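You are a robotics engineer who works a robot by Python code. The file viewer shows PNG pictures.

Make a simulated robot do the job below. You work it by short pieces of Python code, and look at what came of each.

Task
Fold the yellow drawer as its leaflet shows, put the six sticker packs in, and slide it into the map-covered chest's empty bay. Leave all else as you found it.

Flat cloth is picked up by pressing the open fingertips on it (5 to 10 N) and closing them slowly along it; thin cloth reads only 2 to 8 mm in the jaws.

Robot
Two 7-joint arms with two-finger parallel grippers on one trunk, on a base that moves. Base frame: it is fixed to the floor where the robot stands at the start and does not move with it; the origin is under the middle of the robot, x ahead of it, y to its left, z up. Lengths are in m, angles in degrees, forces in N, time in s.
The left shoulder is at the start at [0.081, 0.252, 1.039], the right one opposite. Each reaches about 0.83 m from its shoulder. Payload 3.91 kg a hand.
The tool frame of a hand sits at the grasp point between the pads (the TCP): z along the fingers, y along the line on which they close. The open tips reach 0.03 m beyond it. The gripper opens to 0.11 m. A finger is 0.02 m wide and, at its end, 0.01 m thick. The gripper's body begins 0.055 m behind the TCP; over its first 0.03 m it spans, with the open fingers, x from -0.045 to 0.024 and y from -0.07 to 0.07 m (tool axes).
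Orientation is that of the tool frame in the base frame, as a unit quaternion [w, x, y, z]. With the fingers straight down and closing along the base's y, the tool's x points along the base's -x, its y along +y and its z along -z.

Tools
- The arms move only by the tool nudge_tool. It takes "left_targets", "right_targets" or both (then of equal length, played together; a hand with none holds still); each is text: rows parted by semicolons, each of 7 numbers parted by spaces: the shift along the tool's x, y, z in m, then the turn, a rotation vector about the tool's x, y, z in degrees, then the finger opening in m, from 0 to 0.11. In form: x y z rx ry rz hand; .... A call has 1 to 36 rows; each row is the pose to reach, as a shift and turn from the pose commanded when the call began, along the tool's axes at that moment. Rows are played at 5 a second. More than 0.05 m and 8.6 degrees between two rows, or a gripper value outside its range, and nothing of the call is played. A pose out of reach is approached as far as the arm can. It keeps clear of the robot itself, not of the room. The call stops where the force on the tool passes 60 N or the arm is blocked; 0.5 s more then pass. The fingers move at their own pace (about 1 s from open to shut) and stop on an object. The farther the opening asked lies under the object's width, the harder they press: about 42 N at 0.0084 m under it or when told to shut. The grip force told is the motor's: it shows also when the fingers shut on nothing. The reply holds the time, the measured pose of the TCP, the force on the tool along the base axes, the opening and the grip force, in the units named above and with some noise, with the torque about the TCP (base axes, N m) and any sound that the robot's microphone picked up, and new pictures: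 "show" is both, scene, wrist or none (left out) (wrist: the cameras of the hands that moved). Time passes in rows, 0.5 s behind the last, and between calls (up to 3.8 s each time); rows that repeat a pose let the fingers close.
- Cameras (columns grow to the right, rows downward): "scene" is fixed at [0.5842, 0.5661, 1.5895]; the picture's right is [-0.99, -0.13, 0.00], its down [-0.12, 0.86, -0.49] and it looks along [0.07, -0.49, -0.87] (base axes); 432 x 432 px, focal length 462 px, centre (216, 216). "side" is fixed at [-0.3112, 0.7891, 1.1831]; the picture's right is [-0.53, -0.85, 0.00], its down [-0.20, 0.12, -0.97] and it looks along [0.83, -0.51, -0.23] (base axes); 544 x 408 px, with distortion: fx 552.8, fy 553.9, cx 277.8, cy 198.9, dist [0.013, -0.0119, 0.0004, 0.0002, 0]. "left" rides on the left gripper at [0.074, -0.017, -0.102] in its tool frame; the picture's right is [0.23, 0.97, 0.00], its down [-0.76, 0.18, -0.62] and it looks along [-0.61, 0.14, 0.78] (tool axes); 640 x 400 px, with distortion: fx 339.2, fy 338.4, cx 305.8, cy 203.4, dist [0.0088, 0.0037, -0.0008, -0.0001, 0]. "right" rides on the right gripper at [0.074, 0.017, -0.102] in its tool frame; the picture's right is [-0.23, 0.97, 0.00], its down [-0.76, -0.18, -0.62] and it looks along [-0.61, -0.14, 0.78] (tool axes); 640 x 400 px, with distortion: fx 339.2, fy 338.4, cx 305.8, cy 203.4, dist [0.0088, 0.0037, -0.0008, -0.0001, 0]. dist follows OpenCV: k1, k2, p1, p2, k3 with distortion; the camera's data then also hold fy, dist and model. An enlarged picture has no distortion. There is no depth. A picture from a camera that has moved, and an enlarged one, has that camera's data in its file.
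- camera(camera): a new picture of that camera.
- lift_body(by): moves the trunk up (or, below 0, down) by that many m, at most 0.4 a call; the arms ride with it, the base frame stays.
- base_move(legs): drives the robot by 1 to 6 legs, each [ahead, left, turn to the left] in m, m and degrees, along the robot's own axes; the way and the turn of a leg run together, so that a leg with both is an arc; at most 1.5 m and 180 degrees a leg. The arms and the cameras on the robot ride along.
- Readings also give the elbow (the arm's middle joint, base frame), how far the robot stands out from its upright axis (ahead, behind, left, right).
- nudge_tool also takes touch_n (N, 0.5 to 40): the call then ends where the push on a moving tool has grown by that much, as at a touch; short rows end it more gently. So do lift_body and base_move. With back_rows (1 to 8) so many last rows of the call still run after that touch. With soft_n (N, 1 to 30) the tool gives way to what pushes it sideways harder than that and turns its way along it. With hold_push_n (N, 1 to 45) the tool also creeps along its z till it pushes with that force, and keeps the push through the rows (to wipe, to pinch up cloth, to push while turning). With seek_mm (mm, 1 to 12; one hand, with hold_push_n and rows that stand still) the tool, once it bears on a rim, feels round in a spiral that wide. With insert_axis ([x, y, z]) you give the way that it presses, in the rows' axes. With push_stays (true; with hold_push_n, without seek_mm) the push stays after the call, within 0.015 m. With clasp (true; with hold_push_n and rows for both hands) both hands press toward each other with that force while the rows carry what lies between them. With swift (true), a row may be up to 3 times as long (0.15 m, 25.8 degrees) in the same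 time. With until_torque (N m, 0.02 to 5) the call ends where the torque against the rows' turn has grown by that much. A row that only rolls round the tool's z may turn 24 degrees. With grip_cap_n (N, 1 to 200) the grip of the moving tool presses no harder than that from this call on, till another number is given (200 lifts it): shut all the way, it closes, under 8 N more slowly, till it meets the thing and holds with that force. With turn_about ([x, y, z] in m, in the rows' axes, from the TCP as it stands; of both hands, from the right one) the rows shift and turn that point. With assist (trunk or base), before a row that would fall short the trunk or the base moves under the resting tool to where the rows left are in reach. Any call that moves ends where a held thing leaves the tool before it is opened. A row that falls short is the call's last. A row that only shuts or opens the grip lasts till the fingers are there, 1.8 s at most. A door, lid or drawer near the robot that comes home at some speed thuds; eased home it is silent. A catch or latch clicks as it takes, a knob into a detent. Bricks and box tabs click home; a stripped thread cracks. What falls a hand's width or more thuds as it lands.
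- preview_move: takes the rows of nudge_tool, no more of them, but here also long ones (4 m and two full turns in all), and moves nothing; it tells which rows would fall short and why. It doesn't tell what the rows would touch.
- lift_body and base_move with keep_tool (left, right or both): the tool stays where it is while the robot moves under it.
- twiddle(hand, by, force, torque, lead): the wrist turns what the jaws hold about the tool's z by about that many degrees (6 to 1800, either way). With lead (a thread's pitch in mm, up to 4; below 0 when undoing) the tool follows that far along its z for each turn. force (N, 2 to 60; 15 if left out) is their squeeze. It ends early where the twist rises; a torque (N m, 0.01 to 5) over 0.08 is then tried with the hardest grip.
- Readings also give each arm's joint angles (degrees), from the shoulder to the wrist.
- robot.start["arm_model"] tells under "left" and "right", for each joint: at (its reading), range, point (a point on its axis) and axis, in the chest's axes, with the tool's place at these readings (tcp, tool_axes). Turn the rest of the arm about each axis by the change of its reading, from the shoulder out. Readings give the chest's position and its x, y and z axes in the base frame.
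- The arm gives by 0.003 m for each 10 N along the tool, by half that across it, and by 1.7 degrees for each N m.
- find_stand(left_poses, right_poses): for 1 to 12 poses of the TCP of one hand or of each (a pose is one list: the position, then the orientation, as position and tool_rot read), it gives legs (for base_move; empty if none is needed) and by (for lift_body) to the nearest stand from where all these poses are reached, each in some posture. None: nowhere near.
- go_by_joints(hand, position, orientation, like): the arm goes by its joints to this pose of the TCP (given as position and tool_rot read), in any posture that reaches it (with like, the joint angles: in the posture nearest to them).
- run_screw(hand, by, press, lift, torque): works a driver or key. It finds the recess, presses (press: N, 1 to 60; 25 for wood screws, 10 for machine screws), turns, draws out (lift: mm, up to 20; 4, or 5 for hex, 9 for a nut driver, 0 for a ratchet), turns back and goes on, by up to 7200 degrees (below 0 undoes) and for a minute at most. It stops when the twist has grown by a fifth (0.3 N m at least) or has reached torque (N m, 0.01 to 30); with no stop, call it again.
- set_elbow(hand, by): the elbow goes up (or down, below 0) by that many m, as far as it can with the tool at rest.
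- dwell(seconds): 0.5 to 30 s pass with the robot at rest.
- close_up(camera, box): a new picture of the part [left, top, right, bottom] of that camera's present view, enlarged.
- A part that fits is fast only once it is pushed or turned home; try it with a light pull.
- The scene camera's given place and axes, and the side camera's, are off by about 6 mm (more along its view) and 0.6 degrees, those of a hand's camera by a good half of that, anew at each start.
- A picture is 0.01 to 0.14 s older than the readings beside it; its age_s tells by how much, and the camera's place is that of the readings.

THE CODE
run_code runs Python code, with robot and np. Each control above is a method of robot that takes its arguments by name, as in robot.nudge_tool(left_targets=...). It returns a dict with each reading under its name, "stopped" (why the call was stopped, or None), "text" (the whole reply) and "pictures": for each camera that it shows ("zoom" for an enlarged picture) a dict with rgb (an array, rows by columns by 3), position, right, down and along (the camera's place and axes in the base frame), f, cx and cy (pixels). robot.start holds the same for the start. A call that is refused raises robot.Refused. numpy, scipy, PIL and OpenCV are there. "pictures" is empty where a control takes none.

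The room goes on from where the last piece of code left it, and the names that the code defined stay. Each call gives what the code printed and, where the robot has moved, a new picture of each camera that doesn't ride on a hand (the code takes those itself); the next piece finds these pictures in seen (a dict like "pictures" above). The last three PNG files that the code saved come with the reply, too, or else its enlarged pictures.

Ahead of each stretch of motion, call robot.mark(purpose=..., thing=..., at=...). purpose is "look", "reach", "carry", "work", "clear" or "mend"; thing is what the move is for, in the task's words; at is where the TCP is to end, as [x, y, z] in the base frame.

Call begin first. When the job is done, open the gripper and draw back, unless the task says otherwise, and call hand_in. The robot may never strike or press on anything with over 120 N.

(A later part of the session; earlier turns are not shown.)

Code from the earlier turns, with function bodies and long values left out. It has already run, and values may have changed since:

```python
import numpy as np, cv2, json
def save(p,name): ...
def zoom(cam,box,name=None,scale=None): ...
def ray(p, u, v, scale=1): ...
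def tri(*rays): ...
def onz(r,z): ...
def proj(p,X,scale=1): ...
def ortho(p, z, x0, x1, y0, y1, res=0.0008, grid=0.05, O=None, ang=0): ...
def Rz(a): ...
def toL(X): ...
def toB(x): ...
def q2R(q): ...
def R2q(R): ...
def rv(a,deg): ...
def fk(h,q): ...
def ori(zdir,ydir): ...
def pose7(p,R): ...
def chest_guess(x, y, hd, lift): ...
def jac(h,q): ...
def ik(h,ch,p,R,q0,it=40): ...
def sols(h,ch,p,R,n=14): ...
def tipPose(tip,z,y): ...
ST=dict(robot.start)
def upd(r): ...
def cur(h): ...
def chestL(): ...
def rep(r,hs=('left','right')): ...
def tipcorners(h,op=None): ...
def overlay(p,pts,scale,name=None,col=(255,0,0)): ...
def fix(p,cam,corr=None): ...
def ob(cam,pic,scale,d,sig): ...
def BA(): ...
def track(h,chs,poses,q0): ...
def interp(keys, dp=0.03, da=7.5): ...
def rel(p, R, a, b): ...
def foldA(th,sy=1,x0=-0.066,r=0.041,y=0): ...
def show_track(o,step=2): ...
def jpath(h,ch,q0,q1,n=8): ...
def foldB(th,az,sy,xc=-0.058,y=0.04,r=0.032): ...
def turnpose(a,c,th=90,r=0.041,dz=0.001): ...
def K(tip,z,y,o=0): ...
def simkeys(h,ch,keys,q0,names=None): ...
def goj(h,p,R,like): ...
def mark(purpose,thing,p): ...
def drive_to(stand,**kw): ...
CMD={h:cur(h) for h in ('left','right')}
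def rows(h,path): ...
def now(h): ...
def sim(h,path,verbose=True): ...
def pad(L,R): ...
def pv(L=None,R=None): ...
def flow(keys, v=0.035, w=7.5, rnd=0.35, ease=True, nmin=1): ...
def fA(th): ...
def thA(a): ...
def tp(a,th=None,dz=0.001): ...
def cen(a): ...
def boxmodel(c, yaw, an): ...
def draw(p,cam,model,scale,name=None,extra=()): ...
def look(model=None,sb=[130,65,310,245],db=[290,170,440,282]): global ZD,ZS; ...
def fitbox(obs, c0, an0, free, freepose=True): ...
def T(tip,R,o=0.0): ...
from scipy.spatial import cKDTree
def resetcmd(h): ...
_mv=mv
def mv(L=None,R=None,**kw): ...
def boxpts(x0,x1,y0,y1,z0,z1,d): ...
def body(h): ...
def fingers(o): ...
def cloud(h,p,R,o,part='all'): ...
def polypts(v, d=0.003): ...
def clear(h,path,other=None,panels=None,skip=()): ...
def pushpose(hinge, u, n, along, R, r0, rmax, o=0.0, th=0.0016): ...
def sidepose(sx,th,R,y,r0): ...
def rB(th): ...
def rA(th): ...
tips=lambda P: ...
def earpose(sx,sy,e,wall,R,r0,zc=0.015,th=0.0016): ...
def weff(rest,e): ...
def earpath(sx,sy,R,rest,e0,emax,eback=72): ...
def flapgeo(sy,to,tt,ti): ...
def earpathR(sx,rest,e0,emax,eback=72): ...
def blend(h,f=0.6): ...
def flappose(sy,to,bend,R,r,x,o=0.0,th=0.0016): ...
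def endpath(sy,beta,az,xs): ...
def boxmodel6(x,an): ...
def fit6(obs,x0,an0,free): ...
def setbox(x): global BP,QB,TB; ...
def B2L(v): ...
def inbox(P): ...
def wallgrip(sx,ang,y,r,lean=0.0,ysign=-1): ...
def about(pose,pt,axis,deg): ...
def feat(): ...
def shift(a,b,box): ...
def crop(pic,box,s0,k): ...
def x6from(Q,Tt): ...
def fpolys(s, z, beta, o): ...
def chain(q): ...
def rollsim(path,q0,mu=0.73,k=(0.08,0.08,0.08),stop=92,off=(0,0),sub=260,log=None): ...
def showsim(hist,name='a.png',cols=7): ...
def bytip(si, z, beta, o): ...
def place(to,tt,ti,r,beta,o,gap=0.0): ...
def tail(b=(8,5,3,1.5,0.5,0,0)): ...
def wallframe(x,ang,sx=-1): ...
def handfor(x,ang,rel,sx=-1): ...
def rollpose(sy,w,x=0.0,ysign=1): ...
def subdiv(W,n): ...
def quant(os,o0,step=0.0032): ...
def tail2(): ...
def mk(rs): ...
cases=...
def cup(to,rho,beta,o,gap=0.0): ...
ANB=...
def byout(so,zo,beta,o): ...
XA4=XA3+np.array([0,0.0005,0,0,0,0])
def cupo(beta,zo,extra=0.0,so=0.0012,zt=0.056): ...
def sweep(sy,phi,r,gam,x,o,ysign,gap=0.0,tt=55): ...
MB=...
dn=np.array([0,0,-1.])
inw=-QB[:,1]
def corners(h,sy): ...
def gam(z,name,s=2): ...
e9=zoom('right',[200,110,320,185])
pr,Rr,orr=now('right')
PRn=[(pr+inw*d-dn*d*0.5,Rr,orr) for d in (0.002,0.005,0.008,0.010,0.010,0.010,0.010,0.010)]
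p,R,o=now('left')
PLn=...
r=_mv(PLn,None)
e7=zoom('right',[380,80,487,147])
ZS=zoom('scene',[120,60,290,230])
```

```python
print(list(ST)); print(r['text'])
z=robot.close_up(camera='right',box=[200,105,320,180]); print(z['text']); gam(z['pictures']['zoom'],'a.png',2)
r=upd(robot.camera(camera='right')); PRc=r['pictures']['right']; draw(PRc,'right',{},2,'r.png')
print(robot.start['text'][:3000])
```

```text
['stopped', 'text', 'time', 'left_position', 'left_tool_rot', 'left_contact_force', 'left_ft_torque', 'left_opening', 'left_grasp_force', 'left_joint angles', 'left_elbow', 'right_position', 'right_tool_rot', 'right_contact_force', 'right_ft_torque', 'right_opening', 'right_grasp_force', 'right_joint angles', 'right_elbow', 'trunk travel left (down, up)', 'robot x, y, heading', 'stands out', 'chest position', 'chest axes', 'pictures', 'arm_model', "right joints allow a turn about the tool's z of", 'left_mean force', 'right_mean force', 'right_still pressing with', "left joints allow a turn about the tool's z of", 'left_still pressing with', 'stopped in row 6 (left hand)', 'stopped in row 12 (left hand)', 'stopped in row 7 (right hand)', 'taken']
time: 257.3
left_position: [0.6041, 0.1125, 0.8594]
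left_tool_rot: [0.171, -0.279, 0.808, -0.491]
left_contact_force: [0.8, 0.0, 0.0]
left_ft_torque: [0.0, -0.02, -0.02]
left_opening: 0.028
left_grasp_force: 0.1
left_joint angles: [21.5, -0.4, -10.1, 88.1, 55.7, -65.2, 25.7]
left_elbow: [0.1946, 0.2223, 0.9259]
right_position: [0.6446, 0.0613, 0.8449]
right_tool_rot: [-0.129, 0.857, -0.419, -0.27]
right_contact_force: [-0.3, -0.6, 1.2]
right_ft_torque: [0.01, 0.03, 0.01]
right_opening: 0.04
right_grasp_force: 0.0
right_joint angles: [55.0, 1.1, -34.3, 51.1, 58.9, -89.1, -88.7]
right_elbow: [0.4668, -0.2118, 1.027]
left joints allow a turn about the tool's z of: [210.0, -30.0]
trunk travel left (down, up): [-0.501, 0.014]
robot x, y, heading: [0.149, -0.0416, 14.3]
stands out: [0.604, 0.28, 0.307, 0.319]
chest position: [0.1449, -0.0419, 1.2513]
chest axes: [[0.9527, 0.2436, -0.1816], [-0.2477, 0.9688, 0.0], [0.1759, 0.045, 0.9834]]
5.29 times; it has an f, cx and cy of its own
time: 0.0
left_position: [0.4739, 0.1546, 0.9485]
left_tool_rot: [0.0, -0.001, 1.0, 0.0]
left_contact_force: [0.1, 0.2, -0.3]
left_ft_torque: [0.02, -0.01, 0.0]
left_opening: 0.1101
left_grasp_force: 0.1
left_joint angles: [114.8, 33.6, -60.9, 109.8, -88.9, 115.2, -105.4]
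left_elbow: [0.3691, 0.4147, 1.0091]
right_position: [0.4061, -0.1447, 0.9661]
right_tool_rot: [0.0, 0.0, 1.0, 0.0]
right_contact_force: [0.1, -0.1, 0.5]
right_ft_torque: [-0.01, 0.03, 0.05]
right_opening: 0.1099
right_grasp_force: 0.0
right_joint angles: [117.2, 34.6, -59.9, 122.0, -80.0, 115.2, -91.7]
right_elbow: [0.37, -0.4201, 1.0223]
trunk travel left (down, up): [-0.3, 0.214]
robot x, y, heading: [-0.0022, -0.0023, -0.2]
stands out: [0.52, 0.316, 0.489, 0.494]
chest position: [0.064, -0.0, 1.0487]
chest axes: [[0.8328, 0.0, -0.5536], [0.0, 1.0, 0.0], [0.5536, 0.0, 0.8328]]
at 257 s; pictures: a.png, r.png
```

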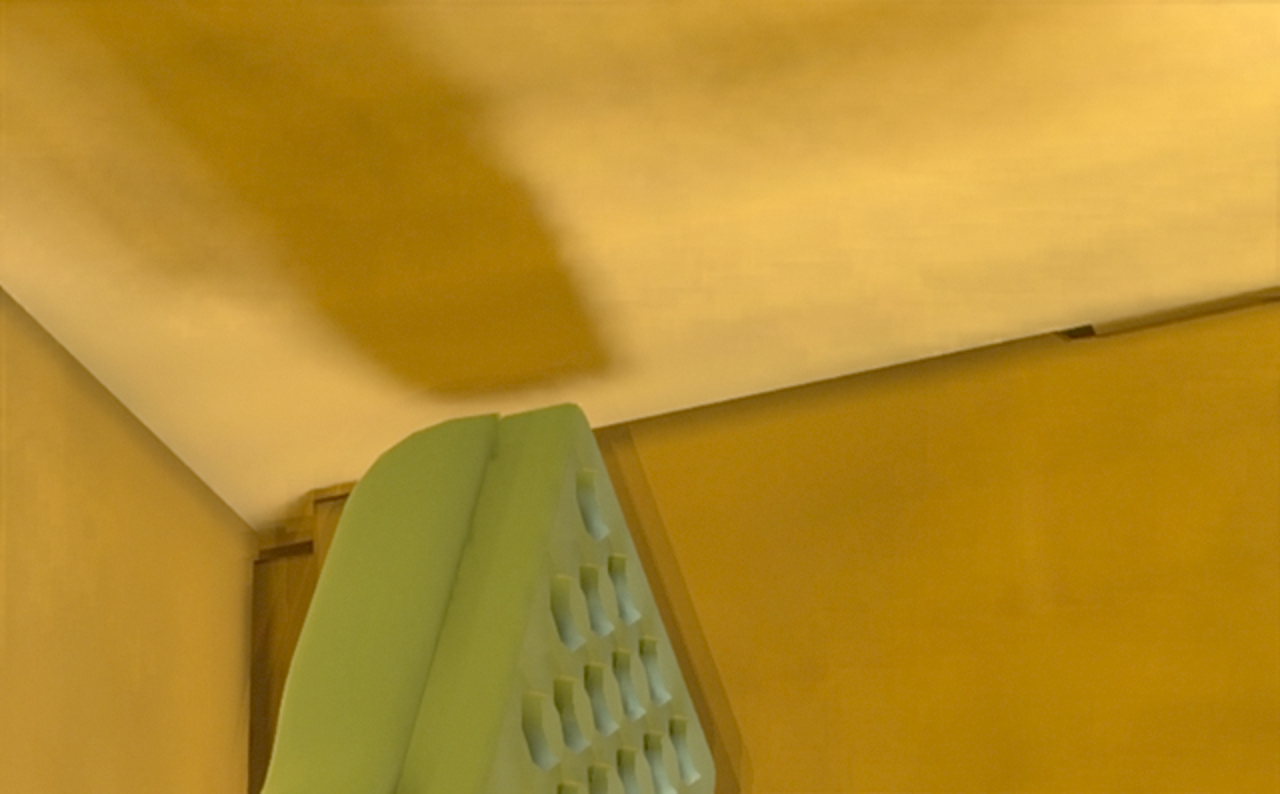

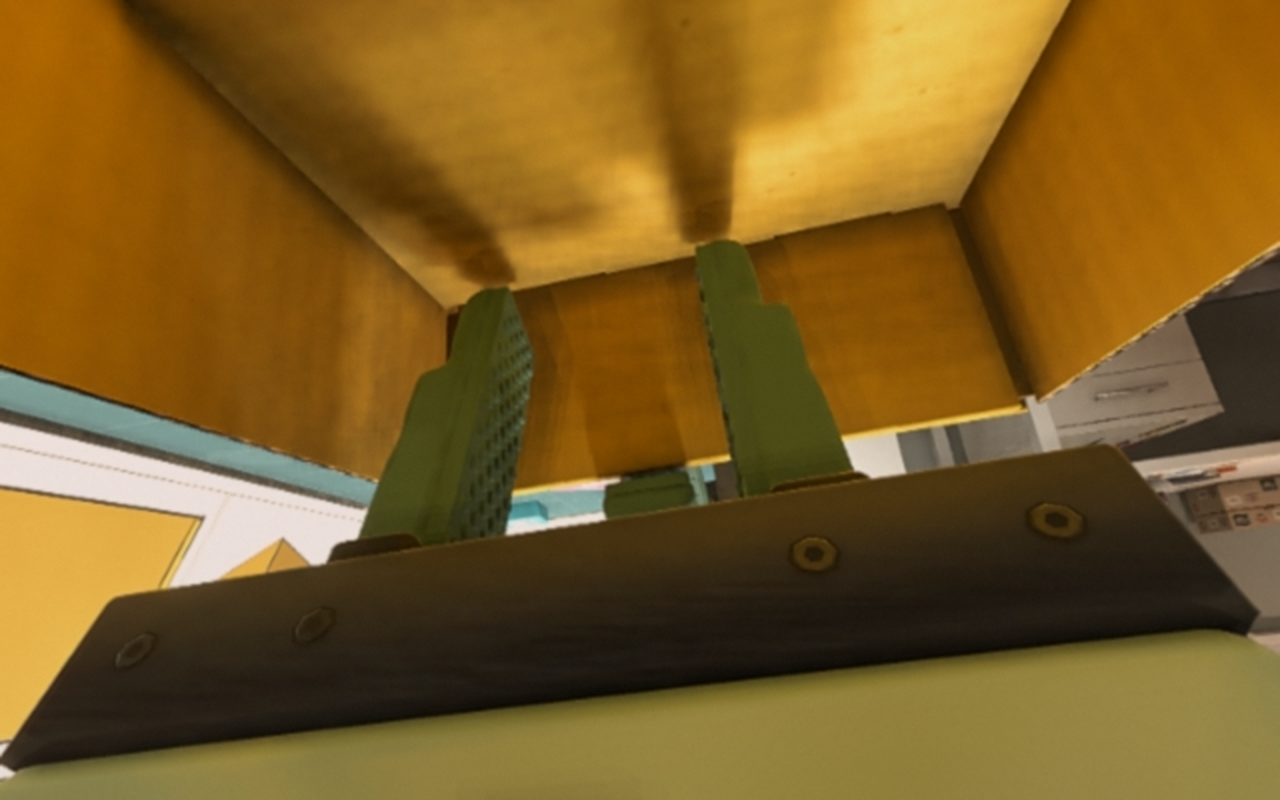

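```python
e10=zoom('scene',[250,156,278,184],'z1.png',2.3)
e11=zoom('right',[450,150,557,217]); gam(e11,'a.png',2)
e12=zoom('right',[130,190,237,257]); gam(e12,'b.png',2)
```

```text
at 257 s; pictures: z1.png, a.png, b.png
```

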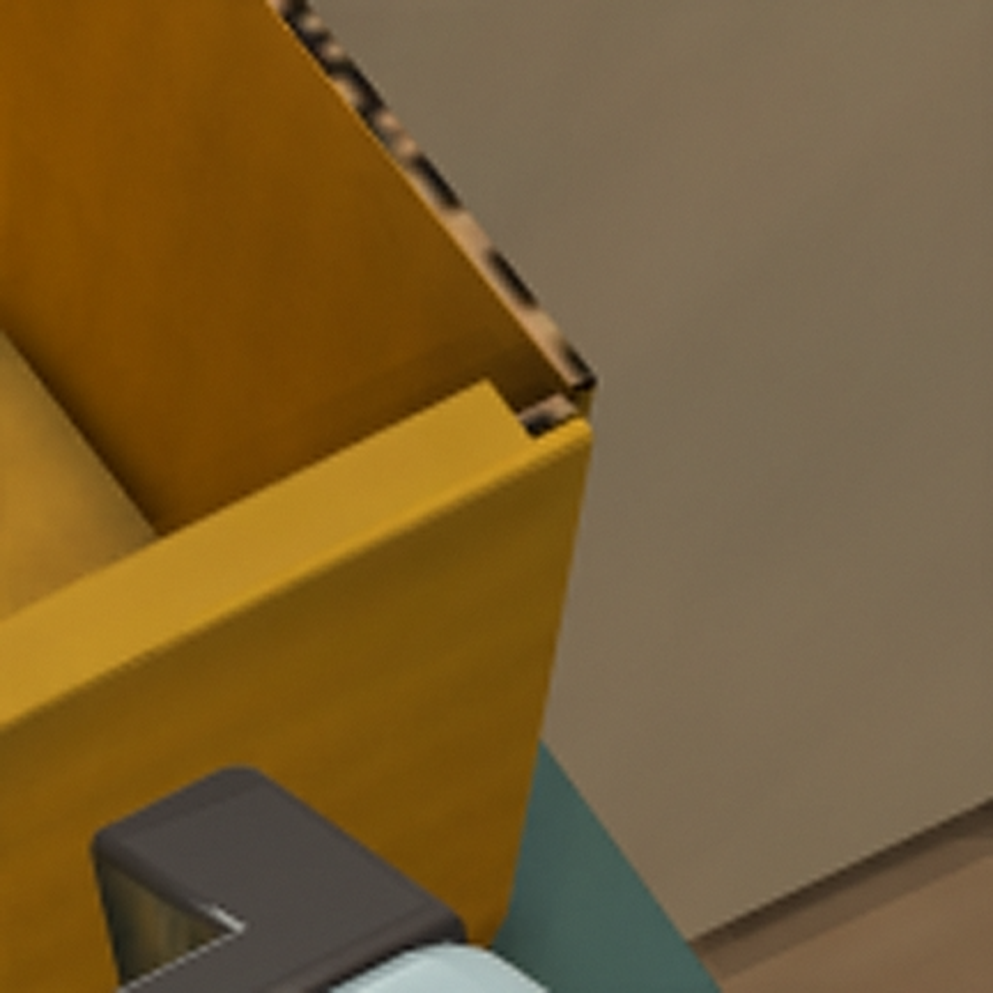

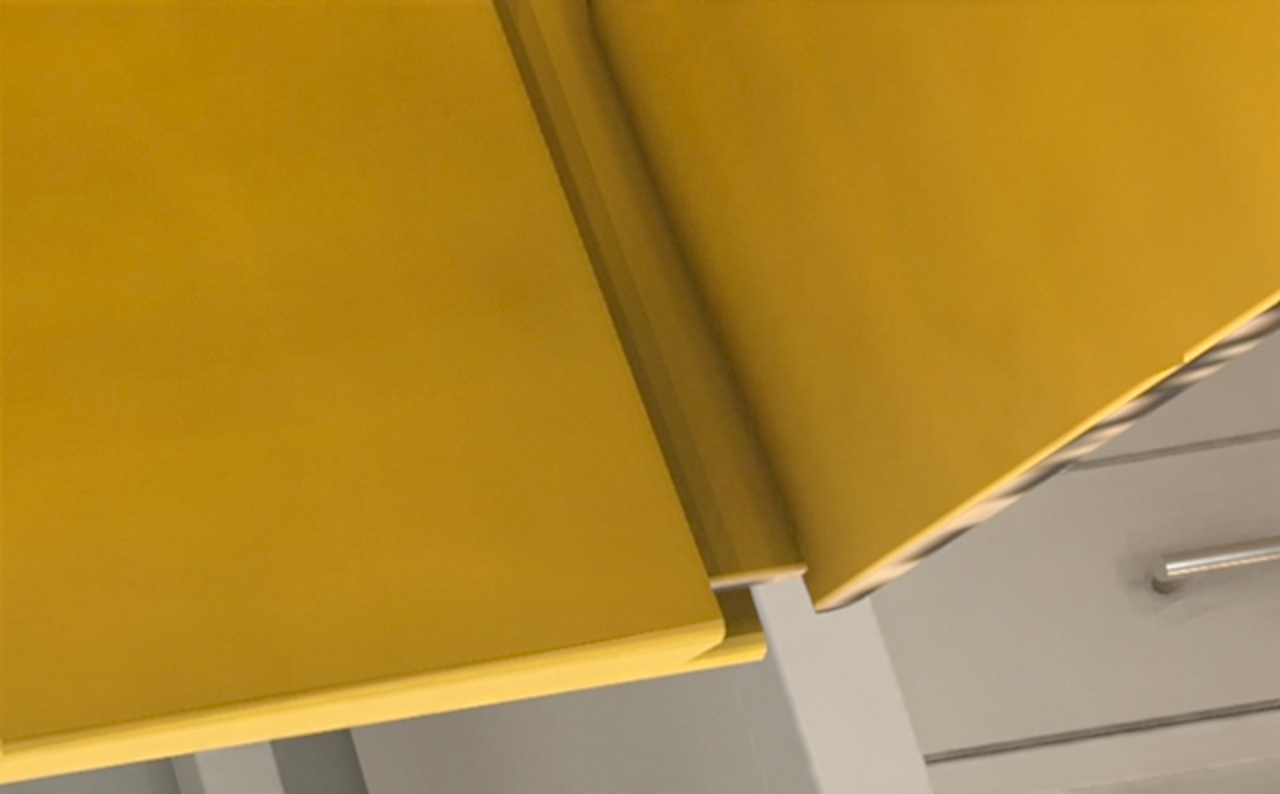

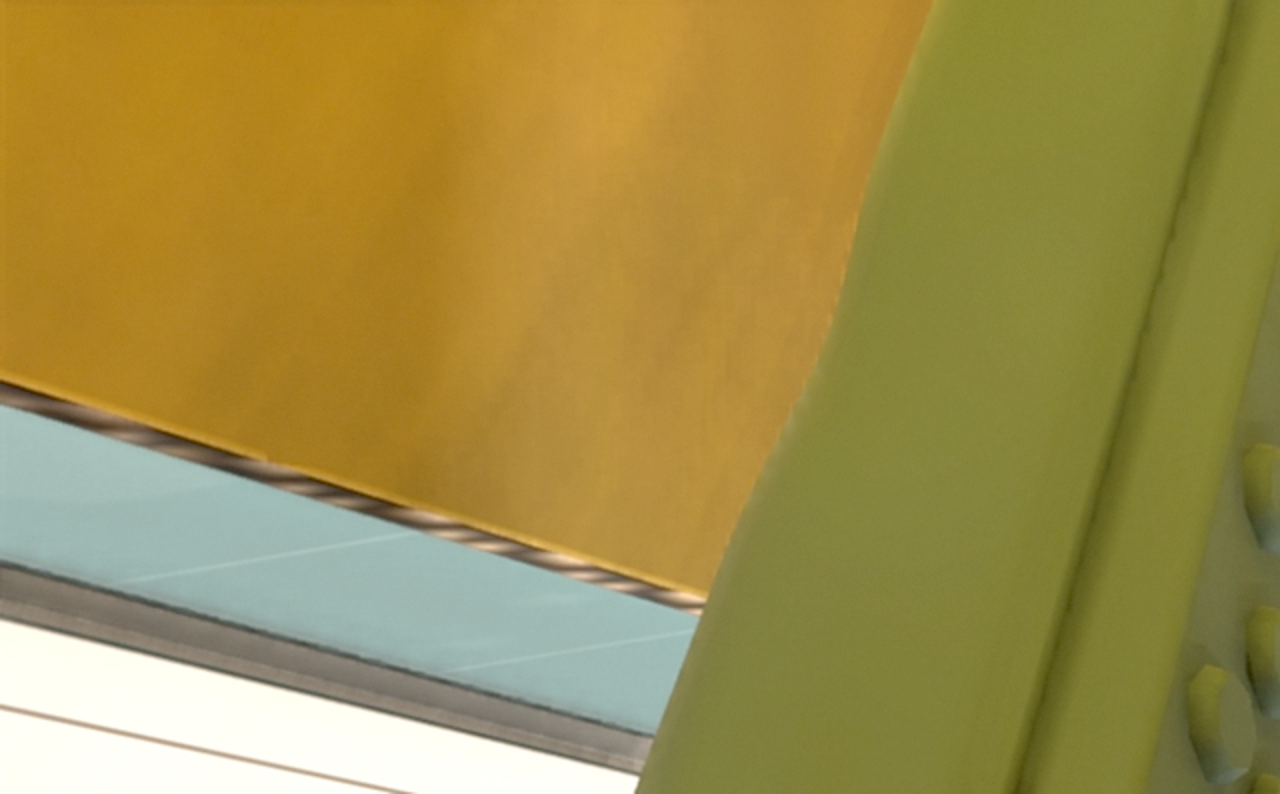

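```python
XA5=XA4+np.array([0.0012,0,0,0,0,0]); setbox(XA5); XR=0.0185
resetcmd('right'); pr,Rr=CMD['right']; Rk=QB@ori([0,np.sin(np.radians(33)),-np.cos(np.radians(33))],[-1,0,0]); xk=0.027
up=T(B2L([0.022,0.045,0.064]),Rk,0.04); ov=T(B2L([xk,0.048,0.066]),Rk,0.105); dw=T(B2L([xk,0.067,0.036]),Rk,0.105)
PRn=flow([(pr,Rr,0.04),up],v=0.016,w=5)+[(up[0]*0.5+ov[0]*0.5,Rk,0.075),ov,ov]+flow([ov,dw],v=0.012,w=5)
n1=len(PRn)
PRn+=[(dw[0],Rk,o) for o in (0.096,0.090,0.085,0.081,0.0775)]+[(dw[0],Rk,0.0775)]*8
c0=byout(0.0015,0.0365,62,0.0205); c1=byout(0.0008,0.0335,62,0.0168)
pl,Rl,ol=now('left'); a=rollpose(1,c0,XR); b=rollpose(1,c1,XR)
PLn=[(pl,Rl,ol)]*(n1-4)+[((pl+a[0])/2,a[1],0.0245),a,(b[0]*0.5+a[0]*0.5,b[1],0.0168),b]+[b]*5+[(b[0]+dn*d+inw*0.001,b[1],0.0168) for d in (0.002,0.005,0.008,0.0105,0.012,0.013,0.013,0.013)]
print(len(PLn),len(PRn)); ANB.update(A=85,B=88,tl=82,il=98); MB=boxmodel6(XA5,ANB)
clear('right',PRn[:n1],other=b,panels=MB)
if pv(PLn,PRn):
    mark('work','yellow drawer, far side wall and left top fold',dw[0]); r=_mv(PLn,PRn); CMD['left']=PLn[-1][:2]; corners('left',1)
    r=upd(robot.camera(camera='right')); PRc=r['pictures']['right']; draw(PRc,'right',{},2,'r.png')
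    e3d=zoom('scene',[196,183,224,211],'z2.png',2.3)
    uv=proj(fix(PRc,'right'),toB(B2L([-0.042,0.095,0.002])))[0]; e7=zoom('right',[int(uv[0])-53,max(0,int(uv[1])-33),int(uv[0])+54,max(0,int(uv[1])-33)+67]); gam(e7,'b.png',2.5)
```

```text
25 25
clearance {'hand': 0.02, 'table': 0.016, 'wall': 0.154, 'base': 0.014, 'A': 0.006, 'Al': 0.013, 'Ar': 0.021, 'B': 0.027, 'Bl': 0.013, 'Br': 0.026, 'ol': 0.016, 'tl': 0.025, 'il': 0.011}
sim left 25 rows; end q [ 22.  -1. -11.  86.  56. -64.  24.] maxerr 0.0000 elbow y min 0.477 wrist y min 0.311 end elbow [-0.28  0.48  0.13]
sim right 25 rows; end q [ 57.   2. -34.  53.  58. -91. -87.] maxerr 0.0002 elbow y min -0.054 wrist y min -0.055 end elbow [-0.31 -0.04  0.23]
preview: every row is in reach
  (cmd reset to measured)
left off by [ 1.1  0.1 13.2] mm 2.61 deg
right off by [-0.6 -0.1 -1.5] mm 0.79 deg
t 263.2 stopped: None
left tcp [-0.0103  0.143   0.056 ] tip [-0.0094  0.116   0.0431] z [ 0.029 -0.903 -0.43 ] y [-0.006  0.43  -0.903] 
    F [-4.2  4.2 29.2] T [-0.74 -0.03 -0.15] open 0.0198 grip 11.5 elbow [-0.279  0.473  0.125] q [21.6, -0.8, -9.8, 86.4, 58.0, -63.8, 23.0]
right tcp [-0.0018  0.0709  0.0593] tip [-0.0017  0.0872  0.0341] z [ 0.     0.542 -0.84 ] y [-1.    -0.016 -0.011] 
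    F [ 5.9 -3.6 -1.2] T [-0.05 -0.1  -0.16] open 0.0777 grip 2.9 elbow [-0.308 -0.036  0.236] q [56.6, 1.8, -34.3, 52.3, 58.1, -90.3, -87.4]
  | left joints allow a turn about the tool's z of: [210.0, -30.0]
  | right joints allow a turn about the tool's z of: [270.0, -80.0]
outer (s,z) -0.4 33.4 inner -8.9 51.3 x 19.9
at 263 s; pictures: scene, side, r.png, z2.png, b.png
```

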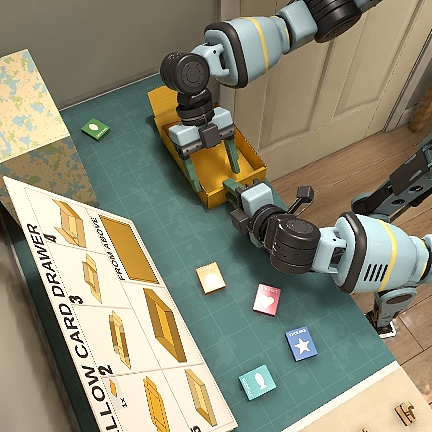

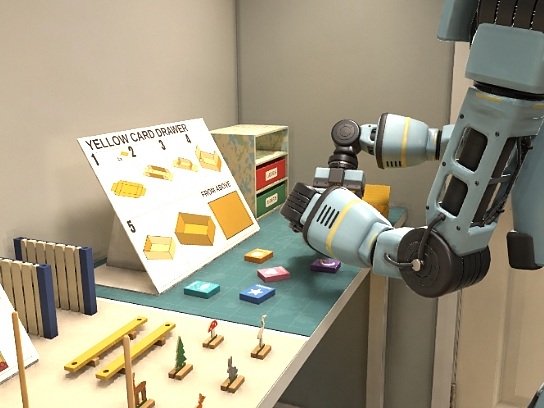

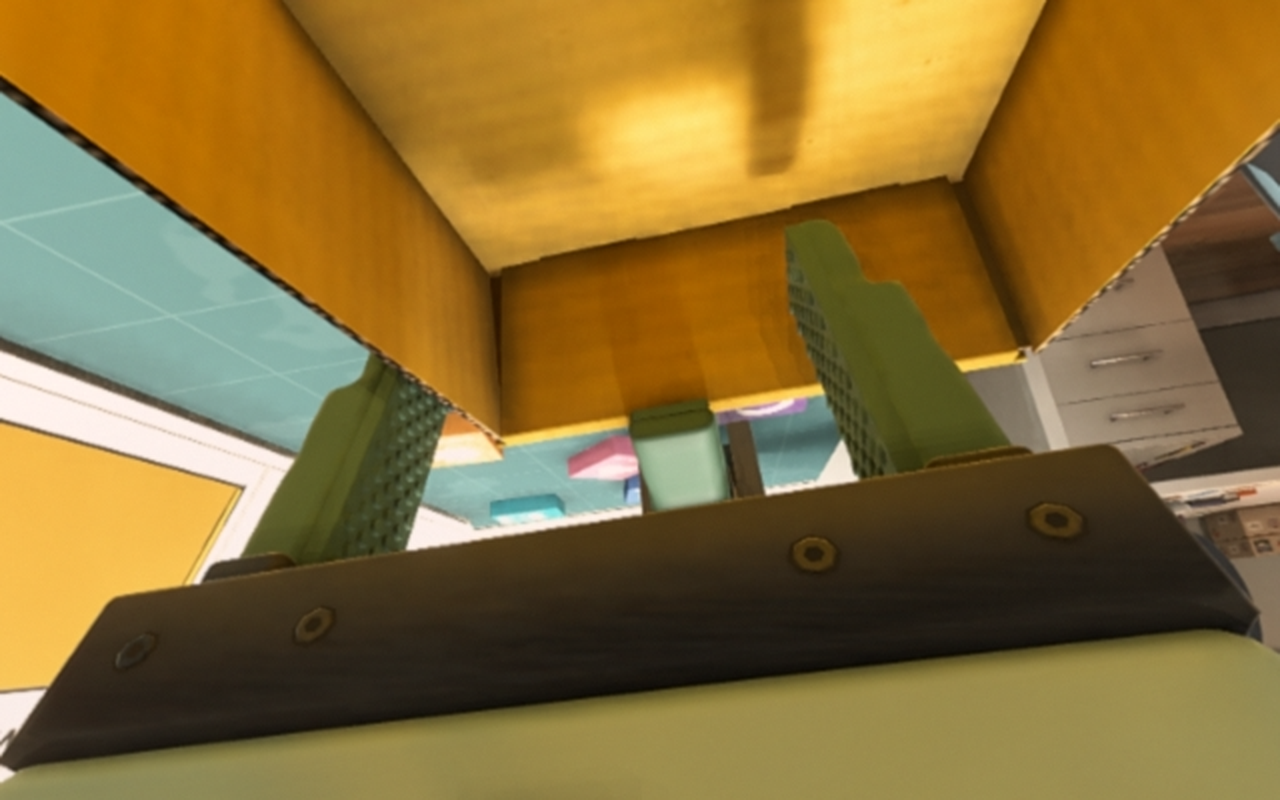

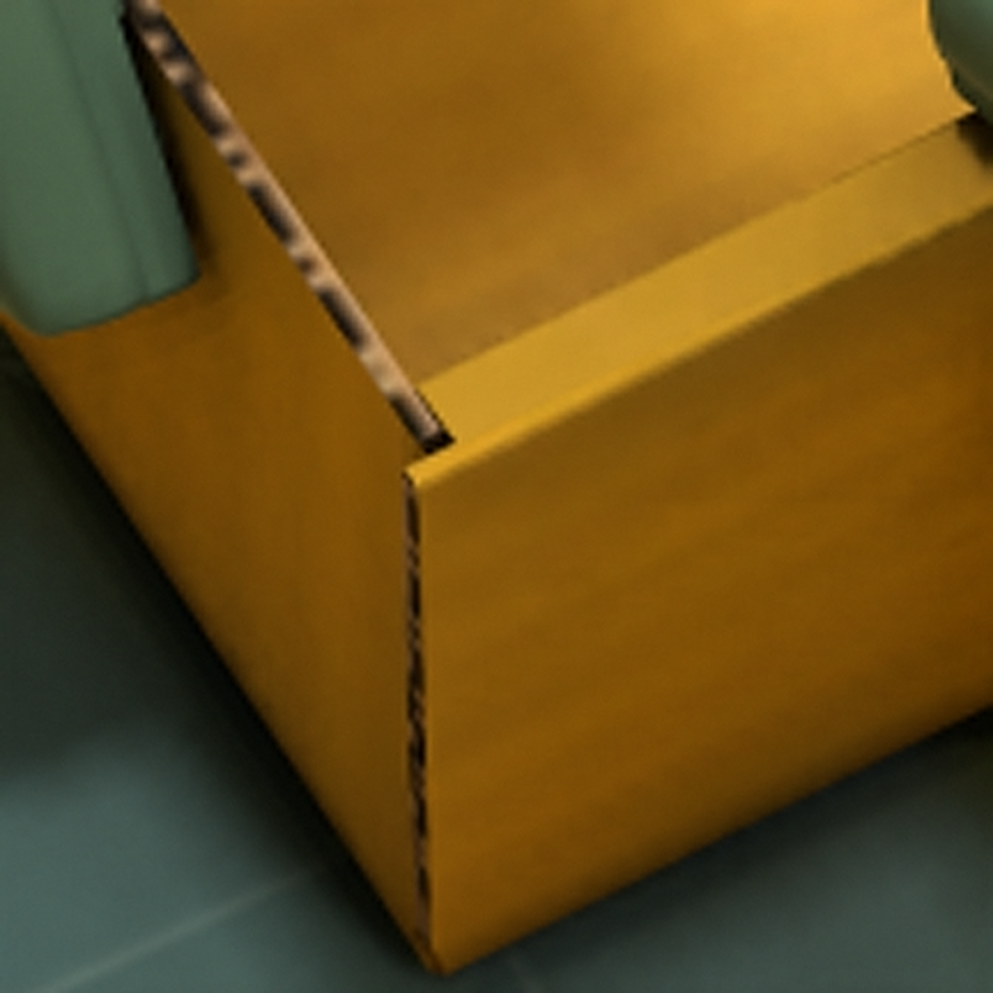

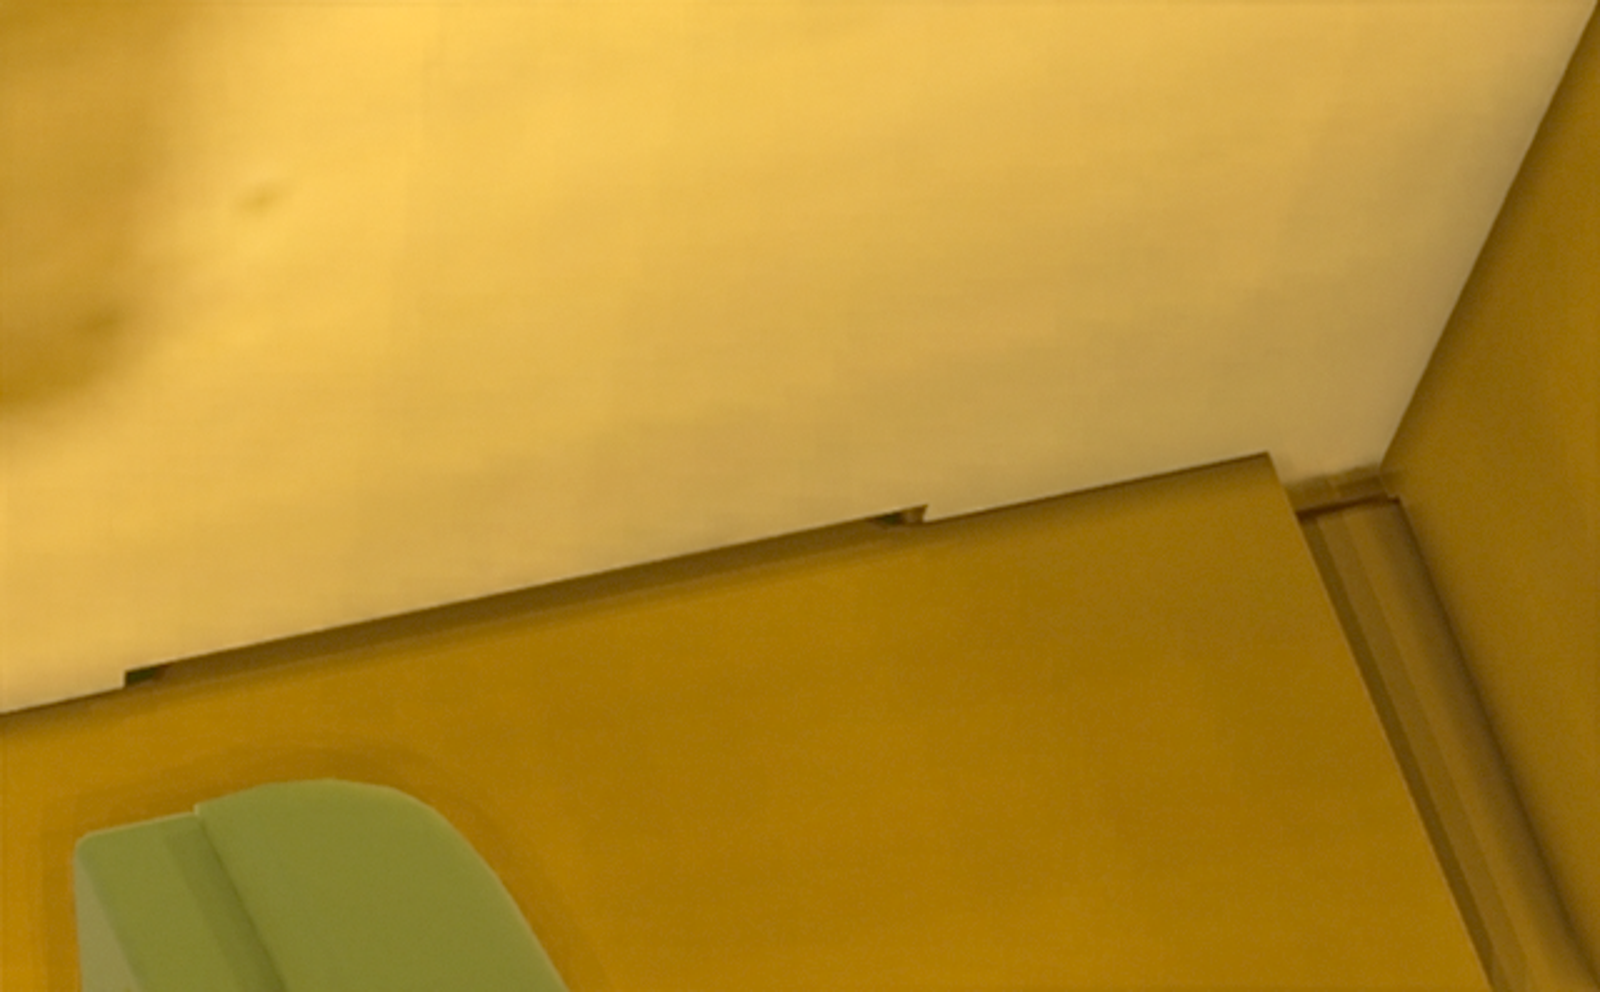

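```python
pr,Rr,orr=now('right'); p,R,o=now('left'); pm,Rm=cur('right'); print(inbox(pm+0.03*Rm[:,2]))
tgt=sweep(1,90,0.034,33,xk,0.081,-1,-0.003,tt=90); print(inbox(tgt[0]+0.03*tgt[1][:,2]))
PRn=[(pr+(tgt[0]-pr)*f,Rr,0.081) for f in (0.2,0.45,0.68,0.82,0.9,0.96,1,1,1,1,1,1)]
PLn=[(p-dn*d,R,o) for d in (0.003,0.006,0.009,0.010,0.010,0.010,0.010,0.008,0.005,0.002,0.0,0.0)]
print(min(cKDTree(cloud('left',*cur('left'),0.02)).query(cloud('right',*a))[0].min() for a in PRn))
mark('work','yellow drawer, left inner wall',tgt[0]); r=_mv(PLn,PRn); CMD['left']=PLn[-1][:2]; print(r['text'][-420:])
r=upd(robot.camera(camera='right')); PRc=r['pictures']['right']; draw(PRc,'right',{},2,'r.png')
e3d=zoom('scene',[196,183,224,211],'z2.png',2.3)
uv=proj(fix(PRc,'right'),toB(B2L([-0.042,0.095,0.002])))[0]; e7=zoom('right',[int(uv[0])-53,max(0,int(uv[1])-33),int(uv[0])+54,max(0,int(uv[1])-33)+67]); gam(e7,'b.png',2.5)
```

```text
[0.0268 0.0669 0.0345]
[0.027  0.0902 0.0148]
0.024691097161978596
  (cmd reset to measured)
left off by [ 1.2  0.7 13.4] mm 2.35 deg
right off by [-1.2 -2.2 -0.5] mm 0.54 deg
t 265.7 stopped: None
left tcp [-0.0102  0.1436  0.0562] tip [-0.0094  0.1166  0.0432] z [ 0.027 -0.901 -0.434] y [-0.004  0.434 -0.901] 
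    F [-4.1  3.9 27.5] T [-0.72  0.02 -0.13] open 0.0197 grip 10.3 elbow [-0.276  0.477  0.125] q [21.6, -0.6, -9.9, 86.5, 57.8, -63.9, 23.2]
right tcp [-0.0029  0.0919  0.0391] tip [-0.0033  0.1081  0.0138] z [-0.014  0.539 -0.842] y [-1.    -0.03  -0.003] 
    F [ 2.9 -7.9  3.1] T [-0.15 -0.12  0.32] open 0.0811 grip 1.6 elbow [-0.306 -0.021  0.234] q [56.1, -0.6, -35.6, 48.8, 56.8, -87.6, -88.5]
  | left joints allow a turn about the tool's z of: [210.0, -30.0]
  | right joints allow a turn about the tool's z of: [250.0, -80.0]
w: [0.4661, -0.1988, 1.0357]
left joints allow a turn about the tool's z of: [210.0, -30.0]
right joints allow a turn about the tool's z of: [250.0, -80.0]
trunk travel left (down, up): [-0.501, 0.014]
robot x, y, heading: [0.149, -0.0416, 14.3]
stands out: [0.603, 0.28, 0.307, 0.318]
chest position: [0.1424, -0.0432, 1.2512]
chest axes: [[0.9533, 0.2437, -0.1786], [-0.2477, 0.9688, 0.0003], [0.1731, 0.0439, 0.9839]]
at 266 s; pictures: scene, side, r.png, z2.png, b.png
```

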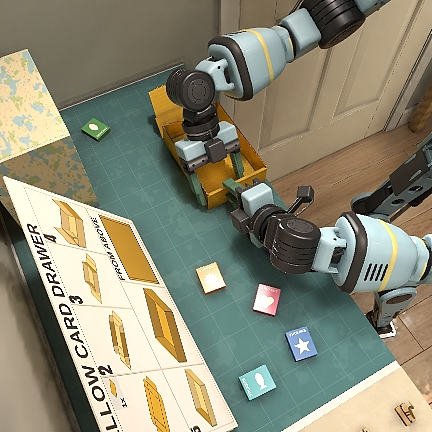

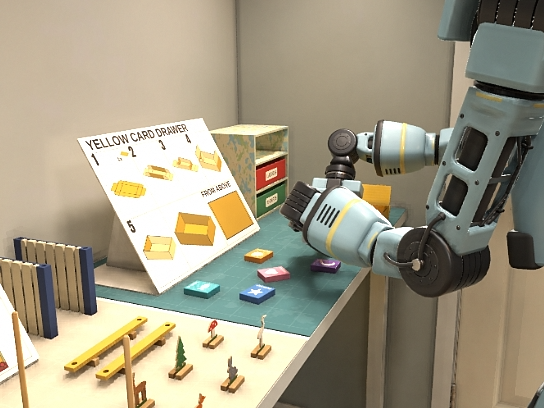

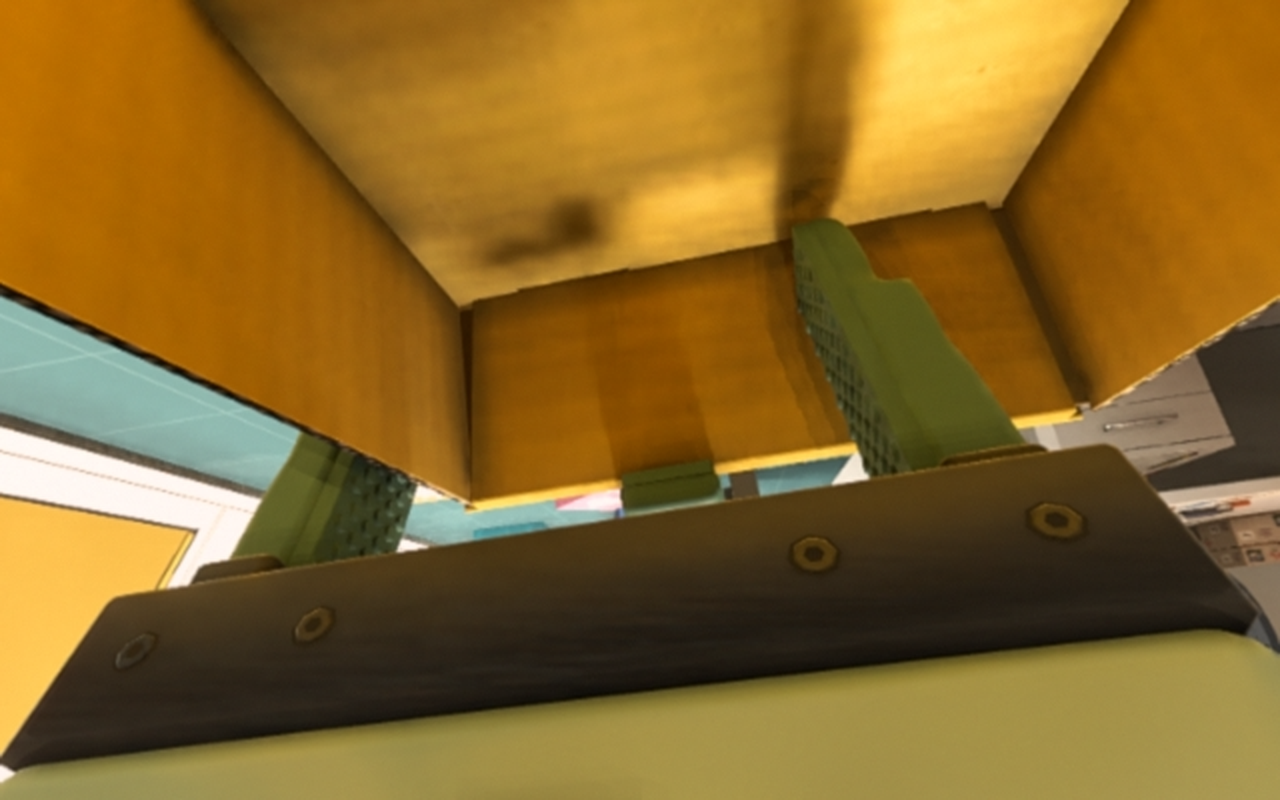

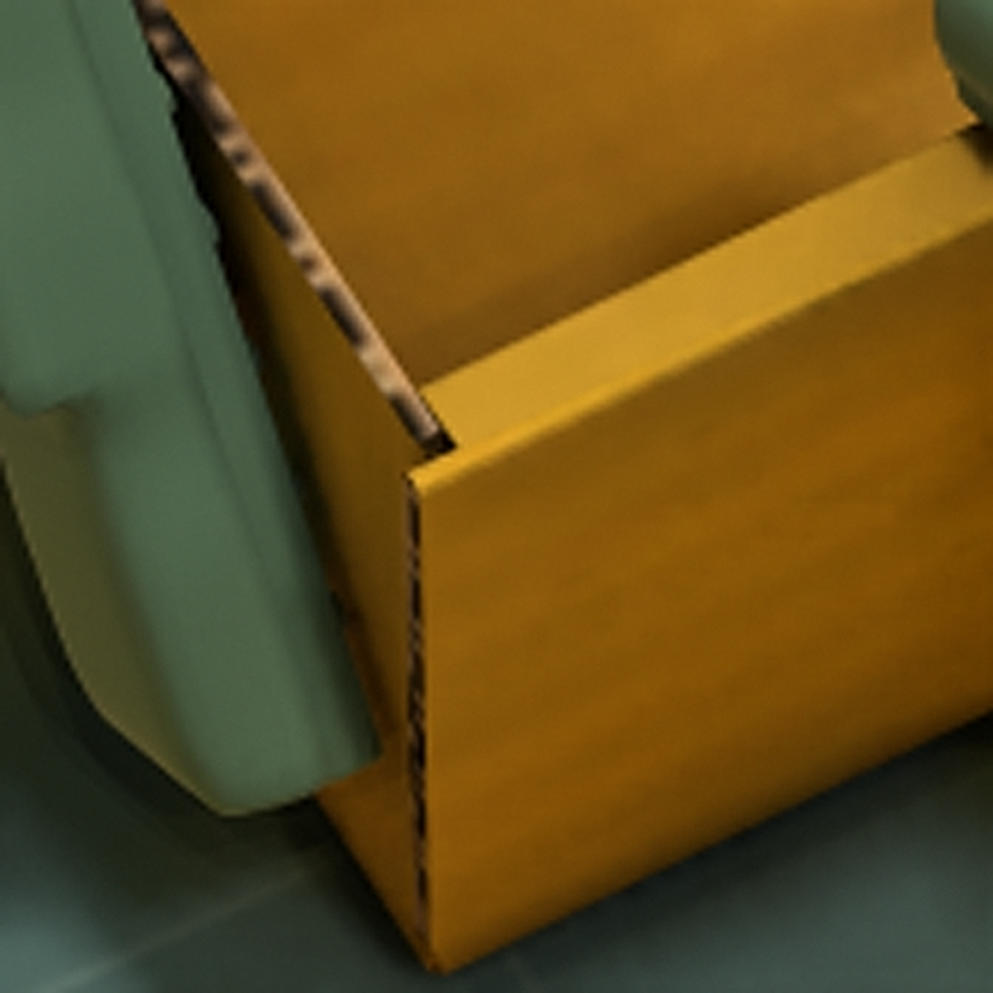

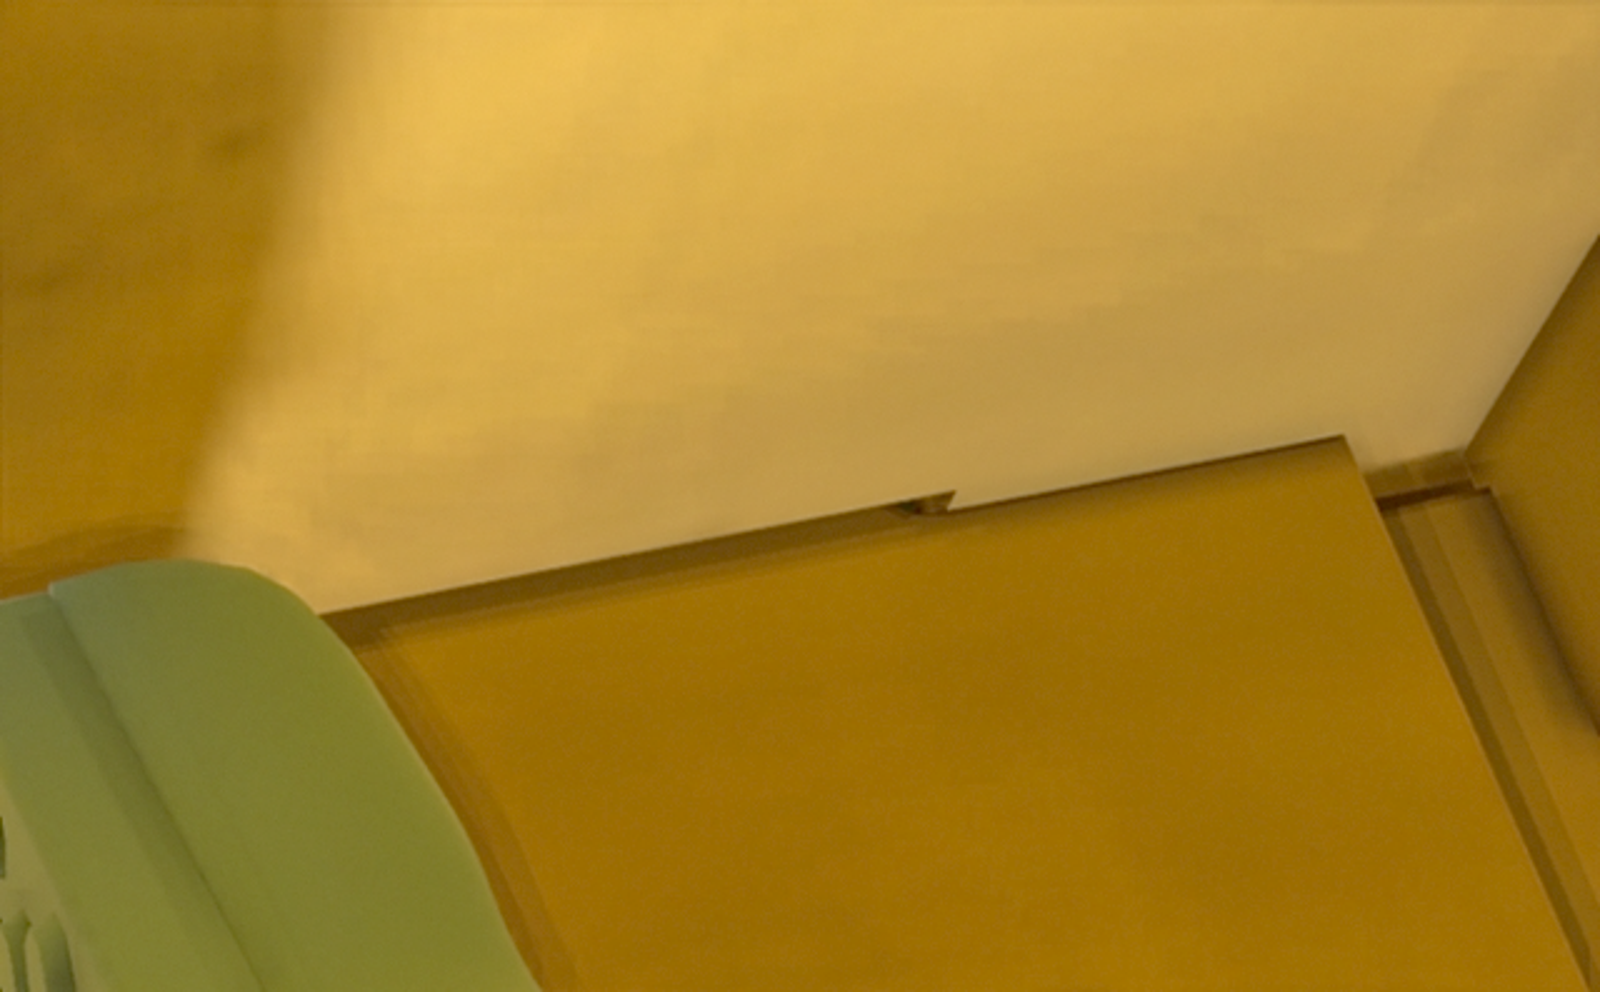

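```python
PRgt=[(0.088,0.058,4,0),place(56,-1,-1,0.027,5,0),place(63,2,2,0.024,7,0),place(71,5,5,0.020,10,0),place(79,9,9,0.017,13,0),place(86,13,13,0.016,17,0),place(91,20,17,0.016,21,0.008),place(92,31,24,0.019,24,0.021),place(92,42,33,0.024,25,0.034),
      byout(0.004,0.0425,21,0.0375),byout(0.001,0.038,13,0.034),byout(0.001,0.0335,7,0.0305),byout(0.001,0.030,3.5,0.0235),byout(0.001,0.0275,1.5,0.0165),byout(0.0008,0.025,0,0.0115),byout(0.0007,0.0225,0,0.0075)]
print((np.array(PRgt)*[1000,1000,1,1000]).round(1).tolist())
for off,mu,k in cases:
    h,Fm=rollsim(PRgt,[55,3,-7],off=off,mu=mu,k=k,sub=160); print(off,mu,k[0],round(Fm,1),[int(x[0][0]) for x in h],[int(x[0][1]+x[0][2]) for x in h],h[-1][0])
    if off==(0,0) and k[0]==0.08: showsim(h,'a.png',8)
allR=[rollpose(-1,w,0.0) for w in PRgt]; print([round(cloud('right',*a)[:,1].min(),3) for a in allR])
```

```text
[[88.0, 58.0, 4.0, 0.0], [73.6, 51.4, 5.0, 0.0], [56.2, 61.8, 7.0, 0.0], [34.9, 66.4, 10.0, 0.0], [17.3, 69.5, 13.0, 0.0], [5.9, 67.9, 17.0, 0.0], [-0.2, 63.7, 21.0, 8.0], [-4.3, 60.3, 24.0, 21.0], [-11.4, 54.1, 25.0, 34.0], [-13.5, 49.2, 21.0, 37.5], [-15.6, 41.8, 13.0, 34.0], [-14.1, 35.4, 7.0, 30.5], [-10.7, 30.7, 3.5, 23.5], [-7.2, 27.7, 1.5, 16.5], [-4.9, 25.0, 0.0, 11.5], [-3.0, 22.5, 0.0, 7.5]]
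(0, 0) 0.73 0.08 3.3 [55, 61, 68, 79, 85, 92, 92, 92, 92, 92, 92, 89, 88, 89, 89] [3, 9, 17, 15, 26, 33, 52, 72, 85, 105, 122, 139, 154, 165, 173] [89. 94. 79.]
(0.002, 0.002) 0.73 0.11 2.4 [55, 59, 65, 75, 80, 86, 92, 92, 92, 92, 91, 86, 85, 86, 86] [3, 9, 21, 23, 34, 45, 45, 67, 80, 102, 121, 138, 153, 165, 175] [86. 87. 88.]
(-0.002, 0.002) 0.73 0.11 3.2 [55, 61, 67, 79, 85, 91, 92, 92, 92, 92, 92, 90, 90, 91, 91] [3, 11, 21, 21, 30, 37, 51, 70, 82, 101, 117, 134, 150, 162, 171] [91. 86. 85.]
(0.002, -0.002) 0.73 0.11 2.4 [55, 59, 65, 76, 82, 87, 92, 92, 92, 92, 87, 85, 85, 86, 87] [3, 9, 20, 22, 35, 46, 52, 75, 89, 110, 128, 143, 157, 168, 176] [87. 89. 87.]
(-0.002, -0.002) 0.73 0.08 3.4 [55, 62, 69, 81, 88, 92, 92, 92, 92, 92, 92, 91, 90, 91, 92] [3, 9, 17, 14, 23, 39, 59, 78, 89, 108, 123, 139, 153, 164, 172] [92. 90. 82.]
(0, 0) 0.73 0.13 2.9 [55, 60, 65, 77, 83, 88, 92, 92, 92, 92, 89, 87, 88, 88, 89] [3, 11, 22, 24, 35, 44, 52, 72, 85, 105, 123, 139, 154, 165, 173] [89. 87. 86.]
(0, 0) 0.58 0.1 2.3 [55, 60, 66, 78, 84, 90, 92, 92, 92, 92, 89, 88, 88, 89, 89] [3, 10, 20, 19, 30, 41, 52, 73, 85, 105, 123, 139, 153, 165, 174] [89. 89. 85.]
[np.float64(-0.249), np.float64(-0.236), np.float64(-0.225), np.float64(-0.216), np.float64(-0.209), np.float64(-0.212), np.float64(-0.221), np.float64(-0.227), np.float64(-0.224), np.float64(-0.207), np.float64(-0.176), np.float64(-0.155), np.float64(-0.149), np.float64(-0.148), np.float64(-0.146), np.float64(-0.148)]
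at 266 s; pictures: a.png
```

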